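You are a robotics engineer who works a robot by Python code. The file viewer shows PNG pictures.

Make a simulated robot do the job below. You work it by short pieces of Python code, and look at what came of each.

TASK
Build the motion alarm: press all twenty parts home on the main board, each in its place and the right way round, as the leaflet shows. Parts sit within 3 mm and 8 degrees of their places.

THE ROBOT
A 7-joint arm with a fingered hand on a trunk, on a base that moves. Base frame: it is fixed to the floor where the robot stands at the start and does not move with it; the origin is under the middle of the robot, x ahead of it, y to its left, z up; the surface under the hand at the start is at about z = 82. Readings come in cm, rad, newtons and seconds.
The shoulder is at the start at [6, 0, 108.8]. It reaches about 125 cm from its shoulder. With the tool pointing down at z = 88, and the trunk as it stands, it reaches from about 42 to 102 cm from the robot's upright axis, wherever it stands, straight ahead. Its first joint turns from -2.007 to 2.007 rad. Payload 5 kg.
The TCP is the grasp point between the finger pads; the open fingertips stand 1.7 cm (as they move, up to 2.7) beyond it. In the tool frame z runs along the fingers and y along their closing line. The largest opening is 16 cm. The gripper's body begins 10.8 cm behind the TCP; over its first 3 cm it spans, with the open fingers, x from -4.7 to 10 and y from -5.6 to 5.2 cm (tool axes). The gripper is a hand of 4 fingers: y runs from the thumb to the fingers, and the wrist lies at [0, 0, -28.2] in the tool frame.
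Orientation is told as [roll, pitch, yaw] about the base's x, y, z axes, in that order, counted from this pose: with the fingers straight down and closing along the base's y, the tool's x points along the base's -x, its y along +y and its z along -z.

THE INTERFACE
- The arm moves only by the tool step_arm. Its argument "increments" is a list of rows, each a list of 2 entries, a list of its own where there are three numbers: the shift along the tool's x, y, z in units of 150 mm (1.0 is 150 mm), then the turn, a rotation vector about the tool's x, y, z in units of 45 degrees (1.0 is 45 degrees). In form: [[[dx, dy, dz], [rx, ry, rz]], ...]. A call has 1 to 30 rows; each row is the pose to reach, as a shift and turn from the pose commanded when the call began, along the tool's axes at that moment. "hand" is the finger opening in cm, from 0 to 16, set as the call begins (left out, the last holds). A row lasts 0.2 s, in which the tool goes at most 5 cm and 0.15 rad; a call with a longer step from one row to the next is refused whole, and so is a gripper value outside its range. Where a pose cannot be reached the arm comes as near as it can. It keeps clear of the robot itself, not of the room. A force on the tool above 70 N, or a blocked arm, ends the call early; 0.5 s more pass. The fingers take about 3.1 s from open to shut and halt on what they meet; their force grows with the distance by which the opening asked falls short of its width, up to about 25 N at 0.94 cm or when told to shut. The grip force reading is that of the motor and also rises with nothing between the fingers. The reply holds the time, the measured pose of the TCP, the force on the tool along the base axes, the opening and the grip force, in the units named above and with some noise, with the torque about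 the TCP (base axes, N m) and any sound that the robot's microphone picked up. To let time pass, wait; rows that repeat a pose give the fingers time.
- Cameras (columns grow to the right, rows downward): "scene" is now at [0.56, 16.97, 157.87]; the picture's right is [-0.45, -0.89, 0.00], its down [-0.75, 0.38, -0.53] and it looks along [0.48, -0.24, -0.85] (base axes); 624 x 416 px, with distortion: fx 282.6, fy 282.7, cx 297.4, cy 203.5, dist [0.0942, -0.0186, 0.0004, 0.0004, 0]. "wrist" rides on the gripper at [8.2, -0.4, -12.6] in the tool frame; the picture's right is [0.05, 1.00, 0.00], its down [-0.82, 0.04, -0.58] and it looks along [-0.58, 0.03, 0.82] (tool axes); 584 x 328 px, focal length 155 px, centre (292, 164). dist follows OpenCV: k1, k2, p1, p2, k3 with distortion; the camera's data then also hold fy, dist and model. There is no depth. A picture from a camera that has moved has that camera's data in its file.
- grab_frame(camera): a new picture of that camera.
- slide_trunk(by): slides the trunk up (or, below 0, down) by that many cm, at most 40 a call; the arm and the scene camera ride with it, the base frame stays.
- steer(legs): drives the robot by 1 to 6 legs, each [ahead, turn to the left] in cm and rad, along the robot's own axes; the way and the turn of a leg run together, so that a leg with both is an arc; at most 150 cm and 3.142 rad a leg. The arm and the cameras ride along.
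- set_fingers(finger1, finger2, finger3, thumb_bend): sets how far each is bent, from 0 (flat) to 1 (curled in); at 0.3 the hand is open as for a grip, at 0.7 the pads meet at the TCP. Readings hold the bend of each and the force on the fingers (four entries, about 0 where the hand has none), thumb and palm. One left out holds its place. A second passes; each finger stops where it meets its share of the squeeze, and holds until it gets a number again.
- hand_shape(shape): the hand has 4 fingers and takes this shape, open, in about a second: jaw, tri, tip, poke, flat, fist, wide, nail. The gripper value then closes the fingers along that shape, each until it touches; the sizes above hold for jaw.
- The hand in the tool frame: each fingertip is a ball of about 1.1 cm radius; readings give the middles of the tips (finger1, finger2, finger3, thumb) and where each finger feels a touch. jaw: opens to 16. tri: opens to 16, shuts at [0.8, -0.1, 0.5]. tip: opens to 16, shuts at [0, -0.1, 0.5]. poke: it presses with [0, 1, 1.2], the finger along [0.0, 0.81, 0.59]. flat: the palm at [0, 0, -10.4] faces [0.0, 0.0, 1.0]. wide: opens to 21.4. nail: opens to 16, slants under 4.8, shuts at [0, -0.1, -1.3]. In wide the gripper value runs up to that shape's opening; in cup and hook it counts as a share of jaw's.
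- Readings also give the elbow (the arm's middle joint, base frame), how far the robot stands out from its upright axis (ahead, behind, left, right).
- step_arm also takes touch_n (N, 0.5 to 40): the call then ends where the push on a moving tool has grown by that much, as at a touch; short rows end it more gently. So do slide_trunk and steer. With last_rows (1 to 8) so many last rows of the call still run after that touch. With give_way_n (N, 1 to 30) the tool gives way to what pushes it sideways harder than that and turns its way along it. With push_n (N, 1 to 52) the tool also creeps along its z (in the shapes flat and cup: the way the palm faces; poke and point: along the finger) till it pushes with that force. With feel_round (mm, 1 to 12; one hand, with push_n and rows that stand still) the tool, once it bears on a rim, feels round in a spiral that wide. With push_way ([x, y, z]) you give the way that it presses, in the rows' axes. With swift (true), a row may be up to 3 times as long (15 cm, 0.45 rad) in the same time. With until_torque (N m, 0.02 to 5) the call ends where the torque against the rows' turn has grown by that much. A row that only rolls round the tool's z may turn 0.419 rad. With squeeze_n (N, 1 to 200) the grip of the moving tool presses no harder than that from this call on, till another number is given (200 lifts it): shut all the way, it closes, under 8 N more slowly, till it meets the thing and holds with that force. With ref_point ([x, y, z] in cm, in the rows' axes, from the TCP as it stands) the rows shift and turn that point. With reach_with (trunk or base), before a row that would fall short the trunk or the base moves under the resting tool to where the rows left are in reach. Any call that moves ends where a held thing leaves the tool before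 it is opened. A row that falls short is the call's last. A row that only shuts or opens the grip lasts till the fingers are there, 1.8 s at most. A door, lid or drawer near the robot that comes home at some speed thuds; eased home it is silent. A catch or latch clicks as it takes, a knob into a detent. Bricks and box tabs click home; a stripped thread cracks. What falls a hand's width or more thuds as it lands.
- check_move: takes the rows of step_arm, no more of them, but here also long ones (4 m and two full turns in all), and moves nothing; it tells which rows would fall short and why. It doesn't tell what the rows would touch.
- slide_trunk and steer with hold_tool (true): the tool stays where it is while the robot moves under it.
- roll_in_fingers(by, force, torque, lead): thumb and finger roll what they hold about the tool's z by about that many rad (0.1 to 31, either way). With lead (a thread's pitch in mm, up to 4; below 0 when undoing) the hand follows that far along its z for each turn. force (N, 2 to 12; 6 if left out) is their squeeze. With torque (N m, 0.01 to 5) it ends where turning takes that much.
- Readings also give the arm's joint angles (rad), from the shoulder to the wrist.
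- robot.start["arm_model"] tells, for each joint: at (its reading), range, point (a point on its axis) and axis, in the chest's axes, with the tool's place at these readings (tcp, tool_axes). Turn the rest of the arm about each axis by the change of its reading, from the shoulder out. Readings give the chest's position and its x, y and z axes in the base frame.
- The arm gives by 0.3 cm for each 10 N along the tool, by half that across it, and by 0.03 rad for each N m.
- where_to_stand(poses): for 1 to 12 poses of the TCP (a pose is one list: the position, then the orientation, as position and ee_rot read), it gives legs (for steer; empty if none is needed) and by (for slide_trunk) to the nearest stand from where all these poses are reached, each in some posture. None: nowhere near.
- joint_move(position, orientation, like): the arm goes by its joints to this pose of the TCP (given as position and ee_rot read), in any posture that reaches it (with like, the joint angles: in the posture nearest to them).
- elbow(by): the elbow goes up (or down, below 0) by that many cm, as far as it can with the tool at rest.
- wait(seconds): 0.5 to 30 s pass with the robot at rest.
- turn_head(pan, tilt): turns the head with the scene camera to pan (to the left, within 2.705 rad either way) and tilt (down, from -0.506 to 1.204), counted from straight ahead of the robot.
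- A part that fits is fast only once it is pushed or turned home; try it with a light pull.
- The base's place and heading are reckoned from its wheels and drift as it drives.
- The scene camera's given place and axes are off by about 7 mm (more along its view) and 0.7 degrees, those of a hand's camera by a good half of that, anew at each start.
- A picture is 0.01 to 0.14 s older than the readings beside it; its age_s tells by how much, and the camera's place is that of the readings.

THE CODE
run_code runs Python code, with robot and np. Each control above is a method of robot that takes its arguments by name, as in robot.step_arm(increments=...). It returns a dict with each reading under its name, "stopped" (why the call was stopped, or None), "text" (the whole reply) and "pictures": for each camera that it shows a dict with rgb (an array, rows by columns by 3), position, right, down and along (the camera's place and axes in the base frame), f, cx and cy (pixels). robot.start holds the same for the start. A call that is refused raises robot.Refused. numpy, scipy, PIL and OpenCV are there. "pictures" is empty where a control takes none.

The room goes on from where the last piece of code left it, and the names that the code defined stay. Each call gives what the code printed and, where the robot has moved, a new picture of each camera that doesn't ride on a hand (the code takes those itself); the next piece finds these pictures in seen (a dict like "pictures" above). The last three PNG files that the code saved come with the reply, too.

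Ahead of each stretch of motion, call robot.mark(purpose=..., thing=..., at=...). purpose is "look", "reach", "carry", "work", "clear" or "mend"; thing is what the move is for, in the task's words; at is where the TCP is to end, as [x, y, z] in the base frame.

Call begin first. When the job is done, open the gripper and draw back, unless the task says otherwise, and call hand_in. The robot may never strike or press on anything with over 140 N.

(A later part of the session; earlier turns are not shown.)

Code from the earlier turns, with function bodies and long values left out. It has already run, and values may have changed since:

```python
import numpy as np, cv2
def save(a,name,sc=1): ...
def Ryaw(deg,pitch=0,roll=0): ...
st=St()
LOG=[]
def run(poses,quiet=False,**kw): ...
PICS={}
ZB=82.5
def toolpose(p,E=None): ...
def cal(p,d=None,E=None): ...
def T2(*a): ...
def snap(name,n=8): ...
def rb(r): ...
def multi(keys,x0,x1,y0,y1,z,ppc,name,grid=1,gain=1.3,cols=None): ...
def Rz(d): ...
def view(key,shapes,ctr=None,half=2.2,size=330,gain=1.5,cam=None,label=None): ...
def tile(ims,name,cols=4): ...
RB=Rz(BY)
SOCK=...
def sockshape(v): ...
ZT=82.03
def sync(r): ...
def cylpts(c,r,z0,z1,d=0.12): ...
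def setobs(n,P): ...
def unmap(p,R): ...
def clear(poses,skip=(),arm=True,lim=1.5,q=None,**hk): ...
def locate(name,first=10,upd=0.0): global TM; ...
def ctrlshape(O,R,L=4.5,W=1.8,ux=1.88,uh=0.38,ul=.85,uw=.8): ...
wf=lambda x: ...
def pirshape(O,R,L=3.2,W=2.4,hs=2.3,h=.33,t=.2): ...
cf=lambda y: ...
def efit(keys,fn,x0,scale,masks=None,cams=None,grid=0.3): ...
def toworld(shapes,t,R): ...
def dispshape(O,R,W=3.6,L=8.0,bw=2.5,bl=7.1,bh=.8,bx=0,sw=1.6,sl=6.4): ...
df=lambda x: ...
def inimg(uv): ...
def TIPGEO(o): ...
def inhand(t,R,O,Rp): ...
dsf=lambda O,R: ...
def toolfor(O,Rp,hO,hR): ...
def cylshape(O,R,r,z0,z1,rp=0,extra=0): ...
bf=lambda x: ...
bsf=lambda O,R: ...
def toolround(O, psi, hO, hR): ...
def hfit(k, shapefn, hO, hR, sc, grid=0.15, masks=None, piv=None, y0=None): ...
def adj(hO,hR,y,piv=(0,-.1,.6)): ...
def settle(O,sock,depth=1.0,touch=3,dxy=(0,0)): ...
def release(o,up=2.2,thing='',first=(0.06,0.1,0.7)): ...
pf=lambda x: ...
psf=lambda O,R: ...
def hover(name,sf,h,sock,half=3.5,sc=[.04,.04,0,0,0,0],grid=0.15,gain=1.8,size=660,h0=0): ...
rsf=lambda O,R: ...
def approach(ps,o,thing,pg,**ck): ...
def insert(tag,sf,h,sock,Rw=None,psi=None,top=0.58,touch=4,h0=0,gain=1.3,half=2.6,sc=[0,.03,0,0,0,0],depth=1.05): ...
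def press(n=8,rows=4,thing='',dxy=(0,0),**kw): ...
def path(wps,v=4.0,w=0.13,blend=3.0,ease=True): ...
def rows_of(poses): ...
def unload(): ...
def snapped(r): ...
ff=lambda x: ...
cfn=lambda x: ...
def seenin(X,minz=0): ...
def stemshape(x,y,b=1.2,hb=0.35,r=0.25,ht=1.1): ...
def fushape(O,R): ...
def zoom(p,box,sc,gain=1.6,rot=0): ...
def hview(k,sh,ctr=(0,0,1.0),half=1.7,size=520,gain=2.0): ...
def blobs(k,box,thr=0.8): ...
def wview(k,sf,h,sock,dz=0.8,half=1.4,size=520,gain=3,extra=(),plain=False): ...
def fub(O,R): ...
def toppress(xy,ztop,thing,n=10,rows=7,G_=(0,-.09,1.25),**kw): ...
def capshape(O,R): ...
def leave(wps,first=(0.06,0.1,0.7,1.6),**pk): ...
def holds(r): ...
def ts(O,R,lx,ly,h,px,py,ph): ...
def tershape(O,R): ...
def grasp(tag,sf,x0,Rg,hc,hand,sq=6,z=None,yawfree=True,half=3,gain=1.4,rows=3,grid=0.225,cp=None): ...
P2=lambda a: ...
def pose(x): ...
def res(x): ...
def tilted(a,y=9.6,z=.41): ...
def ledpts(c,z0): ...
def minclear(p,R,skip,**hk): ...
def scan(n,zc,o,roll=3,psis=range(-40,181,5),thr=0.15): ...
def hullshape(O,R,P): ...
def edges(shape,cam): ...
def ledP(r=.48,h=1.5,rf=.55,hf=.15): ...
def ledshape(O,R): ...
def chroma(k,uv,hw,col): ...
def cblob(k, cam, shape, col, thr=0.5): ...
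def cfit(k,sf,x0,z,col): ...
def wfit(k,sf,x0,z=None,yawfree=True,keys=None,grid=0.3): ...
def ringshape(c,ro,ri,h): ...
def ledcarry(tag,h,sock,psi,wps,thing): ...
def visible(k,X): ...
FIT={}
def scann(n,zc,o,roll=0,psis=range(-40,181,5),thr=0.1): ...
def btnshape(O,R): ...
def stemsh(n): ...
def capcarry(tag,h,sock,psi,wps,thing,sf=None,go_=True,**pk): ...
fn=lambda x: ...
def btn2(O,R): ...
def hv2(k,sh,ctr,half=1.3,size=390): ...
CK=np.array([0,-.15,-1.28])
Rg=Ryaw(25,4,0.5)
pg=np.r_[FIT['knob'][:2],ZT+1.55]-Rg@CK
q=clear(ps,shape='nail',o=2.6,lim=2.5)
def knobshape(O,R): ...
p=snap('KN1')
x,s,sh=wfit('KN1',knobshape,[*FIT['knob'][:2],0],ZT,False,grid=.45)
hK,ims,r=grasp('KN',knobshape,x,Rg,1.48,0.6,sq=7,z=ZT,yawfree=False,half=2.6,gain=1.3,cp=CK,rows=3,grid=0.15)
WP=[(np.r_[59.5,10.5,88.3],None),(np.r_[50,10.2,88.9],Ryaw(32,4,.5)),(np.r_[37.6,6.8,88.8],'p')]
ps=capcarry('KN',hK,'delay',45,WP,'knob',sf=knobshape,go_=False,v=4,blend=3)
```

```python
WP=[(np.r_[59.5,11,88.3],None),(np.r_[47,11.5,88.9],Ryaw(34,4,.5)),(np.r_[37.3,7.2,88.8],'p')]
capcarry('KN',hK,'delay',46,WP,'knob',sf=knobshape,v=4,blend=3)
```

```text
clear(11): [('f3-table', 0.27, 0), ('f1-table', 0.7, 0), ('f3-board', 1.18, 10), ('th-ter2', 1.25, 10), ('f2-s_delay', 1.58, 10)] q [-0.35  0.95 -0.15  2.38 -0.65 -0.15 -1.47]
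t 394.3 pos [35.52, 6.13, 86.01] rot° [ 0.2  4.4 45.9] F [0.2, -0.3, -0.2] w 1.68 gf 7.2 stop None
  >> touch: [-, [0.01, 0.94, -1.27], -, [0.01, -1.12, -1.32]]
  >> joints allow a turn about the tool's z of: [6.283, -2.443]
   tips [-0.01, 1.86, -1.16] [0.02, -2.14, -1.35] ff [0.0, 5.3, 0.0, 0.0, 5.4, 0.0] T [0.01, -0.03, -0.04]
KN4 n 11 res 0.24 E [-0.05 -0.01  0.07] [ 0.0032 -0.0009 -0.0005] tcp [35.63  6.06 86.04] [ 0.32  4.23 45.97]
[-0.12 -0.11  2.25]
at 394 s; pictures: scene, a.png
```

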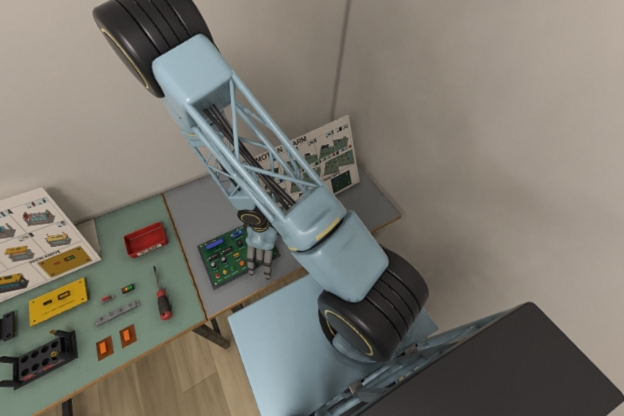

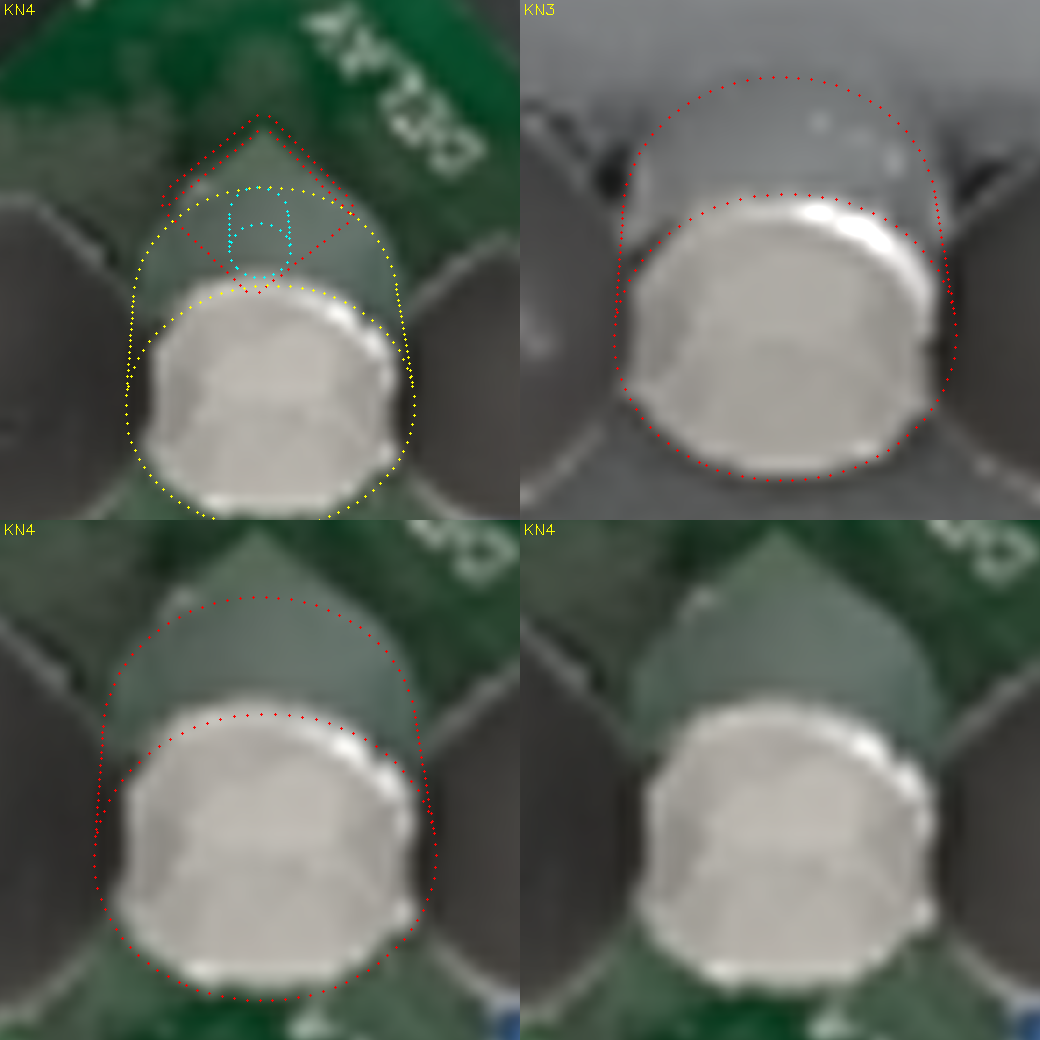

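```python
hK2=adj(*hK,[0.01,0,.15,0,0,0])
r,B,ims=insert('KN',knobshape,hK2,'delay',psi=46,top=1.03,h0=0,touch=3.5,gain=1.4,sc=[0,.001,0,0,0,0],depth=0.95,half=2.5)
tile(ims,'a.png')
```

```text
KN5 n 7 res 0.2 E [0.   0.14 0.01] [-0.0002 -0.0014  0.0001] tcp [35.76  6.39 85.04] [ 0.3   3.83 45.95]
KN5 held corr [ 0. -0.  0.  0.  0.  0.] 0.126
   foot [35.97  6.46 84.72] [ 0.  -0.3 21.1] err [-0.   0.2] over board 1.1
t 397.0 pos [35.77, 6.07, 84.71] rot° [ 0.4  3.8 45.8] F [0.2, 1.2, -0.1] w 1.68 gf 7.0 stop stopped in row 6: the force on the tool changed by as much as was asked; the commanded pose now lies on the row's line, as far along as the tool got
  >> touch: [-, [-0.07, 1.0, -1.15], -, [0.01, -1.13, -1.31]]
  >> joints allow a turn about the tool's z of: [6.283, -2.443]
  >> stopped in row 6: the force on the tool changed by as much as was asked; the commanded pose now lies on the row's line, as far along as the tool got
   tips [-0.01, 1.86, -1.16] [-0.01, -2.25, -1.55] ff [0.0, 6.1, 0.1, 0.0, 4.7, 0.0] T [-0.01, 0.01, 0.05]
KN6 n 10 res 0.22 E [-0.11  0.09  0.07] [-0.0008  0.0004 -0.0001] tcp [35.83  6.1  84.74] [ 0.3   3.92 45.9 ]
KN6 held corr [ 0. -0.  0.  0.  0.  0.] 0.14
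   foot [36.04  6.17 84.42] [-0.  -0.2 21.1] err [ 0.07 -0.09] over board 0.8
at 397 s; pictures: scene, a.png
```

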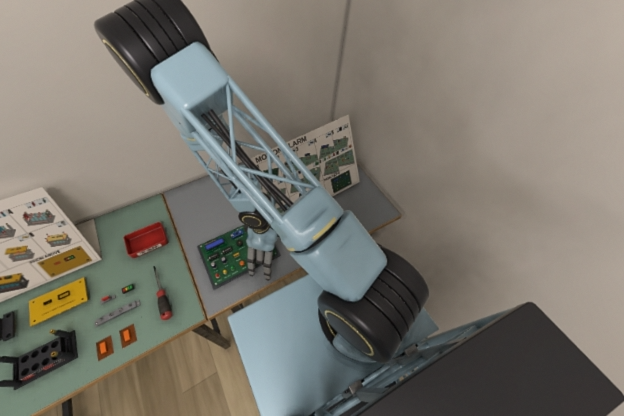

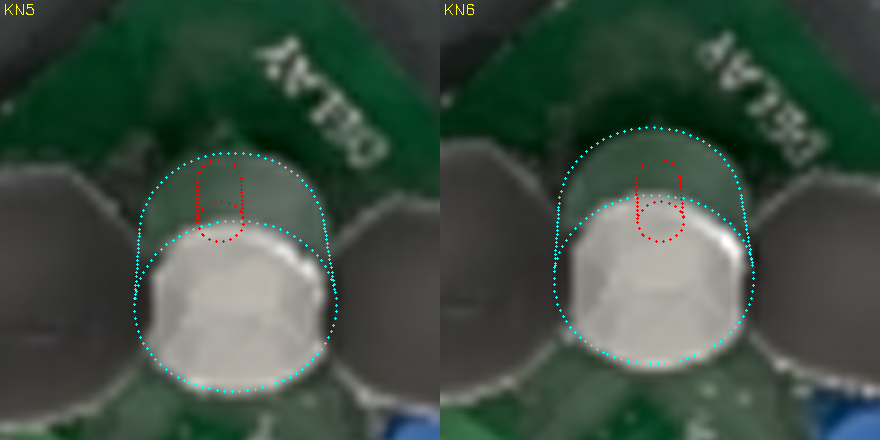

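```python
r=press(10,rows=6,thing='knob',dxy=(-0.05,0.08))
h2,B,im=hover('KN7',knobshape,hK2,'delay',sc=[0,.001,0,0,0,0],grid=0,gain=1.4,half=2.5,size=520)
tile([im],'a.png')
```

```text
t 398.5 pos [35.74, 6.08, 84.01] rot° [ 0.3  3.8 46. ] F [-0.5, 2.8, 8.3] w 1.86 gf 7.0 stop None
  >> mean force: [-0.85, 2.92, 5.37]
  >> touch: [-, [0.02, 1.04, -1.34], -, [0.08, -1.07, -1.59]]
  >> joints allow a turn about the tool's z of: [6.283, -2.618]
  >> heard: snap
   tips [-0.02, 1.86, -1.3] [-0.06, -2.06, -1.61] ff [0.0, 9.4, 0.1, 0.0, 7.0, 0.0] T [-0.01, 0.03, 0.06]
KN7 n 7 res 0.37 E [-0.02  0.12  0.04] [-0.0001 -0.0007 -0.0003] tcp [35.87  6.21 83.96] [ 0.24  3.76 46.01]
KN7 held corr [0. 0. 0. 0. 0. 0.] 0.073
   foot [36.08  6.28 83.63] [ 0.  -0.4 21.2] err [0.11 0.02] over board 0.02
at 398 s; pictures: scene, a.png
```

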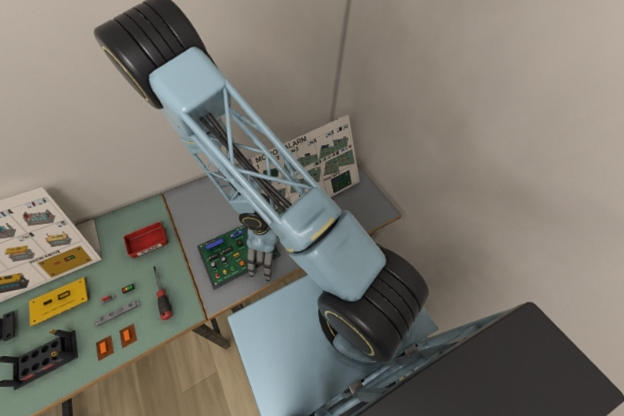

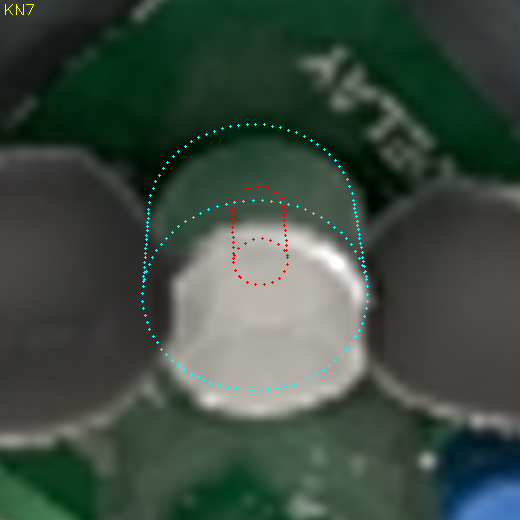

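```python
setobs('inKnob',cylpts(SOCK['delay'][1:3],1.05,ZB+.4,ZB+1.97))
sync(st.r); unload(); R=st.R.copy(); p0=st.p.copy()
end=np.array([43.,16.,98.])
robot.mark(purpose='clear',thing='knob',at=list(map(float,end)))
ps=[(p0+[0,0,d],R) for d in(.28,.5,1.2,2.4,4.0,5.2)]
clear(ps,shape='nail',o=2.9,lim=.6)
r=run(ps,hand=2.9)
ps=path([(np.r_[38,11,94.],Ryaw(30)),(end,Ryaw(1))],v=2.2,w=0.1,blend=3)
clear(ps,shape='tip',o=14,lim=4)
r=run(ps,hand=14)
p=snap('FIN'); locate('FIN')
save(cv2.resize(p['rgb'],None,fx=2,fy=2,interpolation=cv2.INTER_CUBIC),'b.png')
multi(['FIN'],31.5,52,2.5,29.5,ZB+0.8,45,'a.png',grid=0,gain=1.2)
```

```text
clear(6): [('f2-inKnob', 0.27, 1), ('th-ter2', 0.46, 0), ('f2-board', 0.5, 0), ('th-board', 0.51, 0)] q [-0.32  0.87 -0.13  2.41 -0.7  -0.11 -1.45]
t 400.1 pos [35.72, 6.0, 88.99] rot° [ 0.3  3.8 46. ] F [0.7, -0.4, -0.1] w 2.85 gf 0.1 stop None
  >> joints allow a turn about the tool's z of: [6.283, -2.443]
clear(10): [] q [-0.28  0.67  0.08  2.3  -0.27  0.19 -0.98]
t 402.5 pos [42.72, 16.09, 98.03] rot° [-0.4  0.3  0.8] F [0.0, -0.1, -0.2] w 13.97 gf 0.0 stop None
  >> joints allow a turn about the tool's z of: [5.411, -2.967]
FIN n 22 res 0.22 E [-0.02  0.01  0.1 ] [ 0.0001 -0.0005 -0.0013] tcp [42.85 16.09 98.1 ] [-0.37  0.27  0.81]
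at 403 s; pictures: scene, b.png, a.png
```

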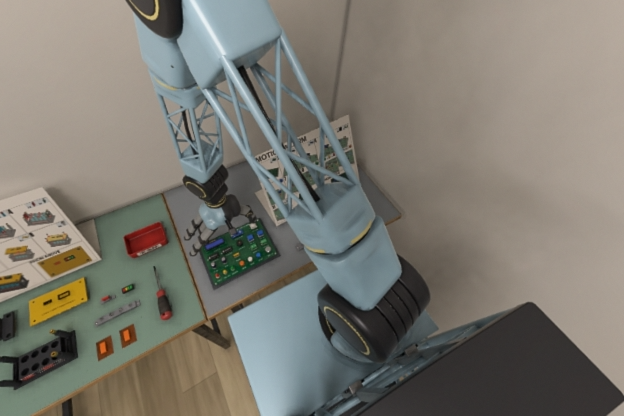

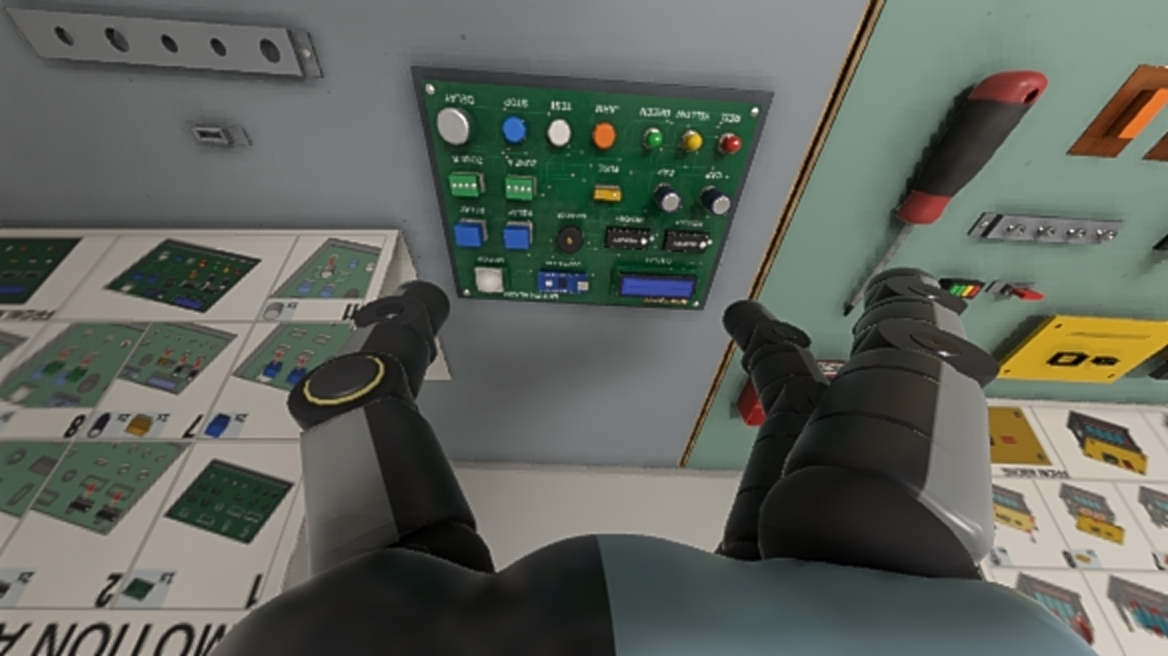

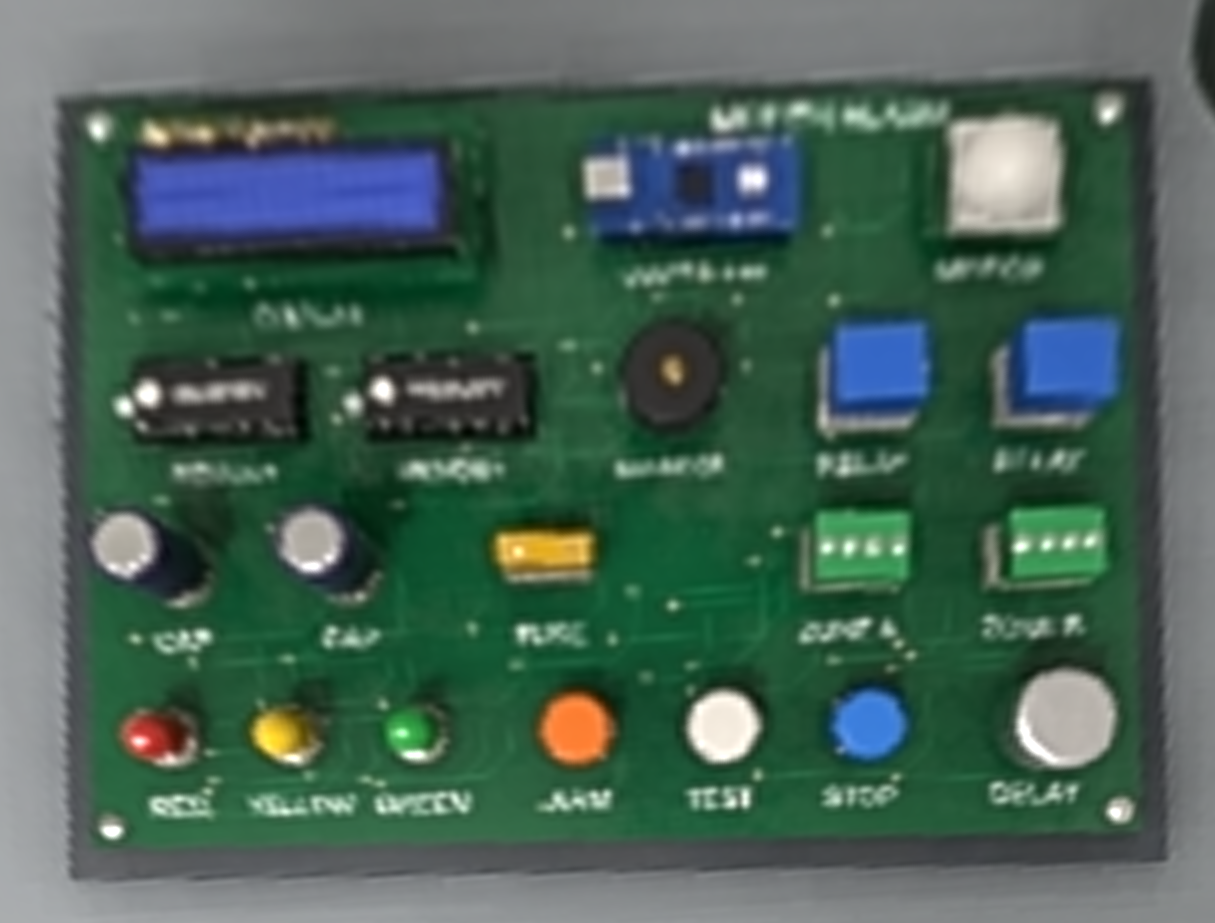

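```python
cam=cal(PICS['FIN']); ims=[]
P_=lambda n,z:np.r_[SOCK[n][1:3],ZB+z]
chk={'cap1':capshape(P_('cap1',.52),RB),'cap2':capshape(P_('cap2',.52),RB),'fuse':fushape(P_('fuse',.56),Rz(91)),'ter1':tershape(P_('ter1',0),Rz(91))[:1],'ter2':tershape(P_('ter2',0),Rz(91))[:1],
 'ledR':ledshape(P_('ledR',.55),RB),'ledY':ledshape(P_('ledY',.55),RB),'ledG':ledshape(P_('ledG',.55),RB),'arm':btnshape(P_('arm',.4),RB),'test':btnshape(P_('test',.4),RB),'stop':btnshape(P_('stop',.4),RB),'delay':knobshape(P_('delay',.4),RB)}
for n,sh in chk.items(): ims.append(view('FIN',sh,ctr=P_(n,1.2),size=250,half=2,gain=1.2,label=n))
for n in('chip1','chip2','ctrl','buz','pir','rel1'): ims.append(view('FIN',sockshape(SOCK[n]),ctr=P_(n,.6),size=250,half=3,gain=1.3,label=n))
tile(ims,'a.png',6)
save(zoom(PICS['S1'],(115,135,215,240),8,1.8,-1),'b.png')
print(sum('snap' in l.get('text','') for l in LOG),'calls with a snap;', 'max force',max(np.linalg.norm(l['ft_force']) for l in LOG))
```

```text
20 calls with a snap; max force 17.4347354439349
at 403 s; pictures: a.png, b.png
```

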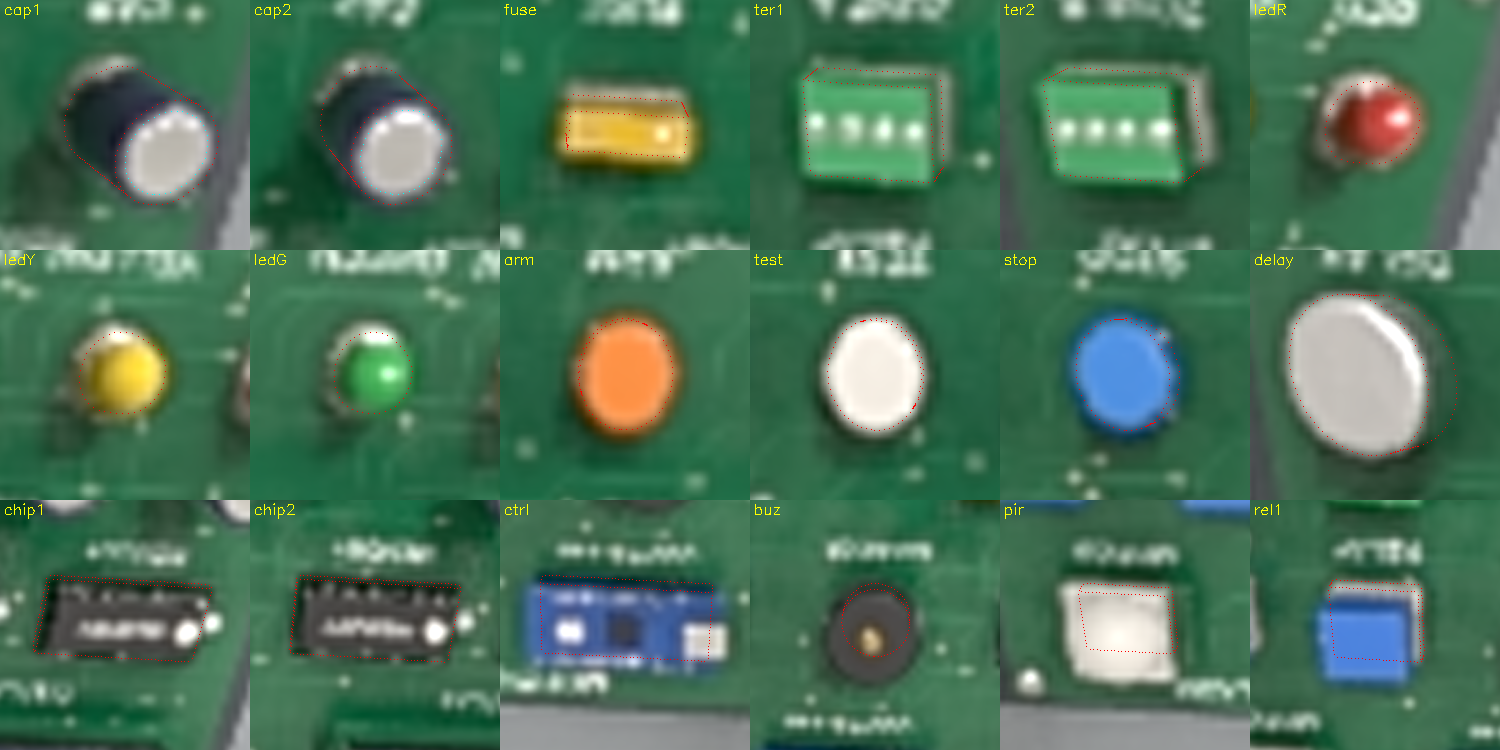

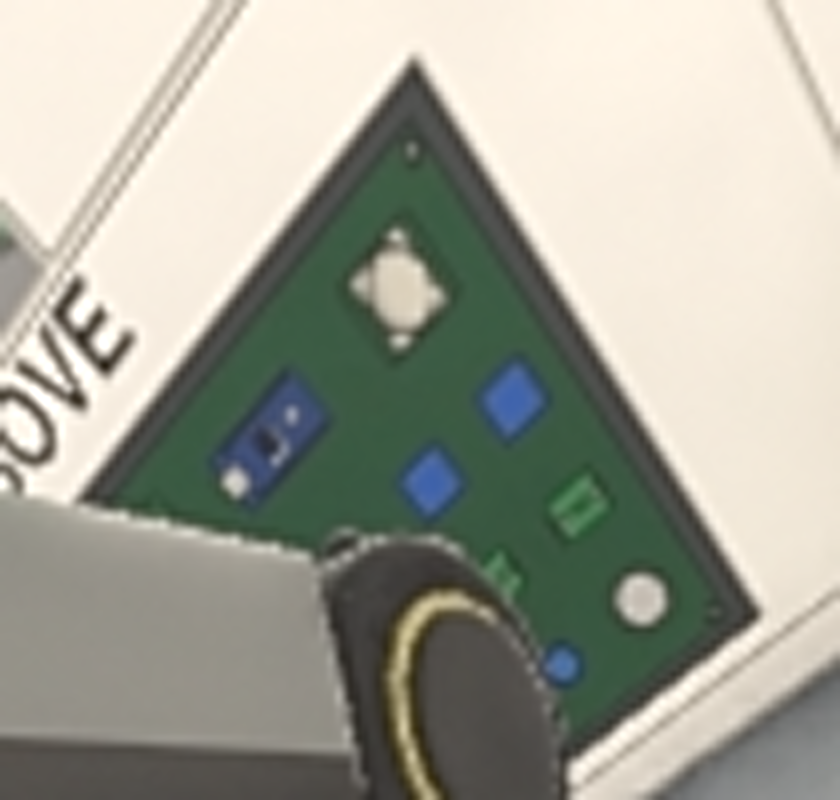

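Request:
hand_in()

```text
Handed in.
```

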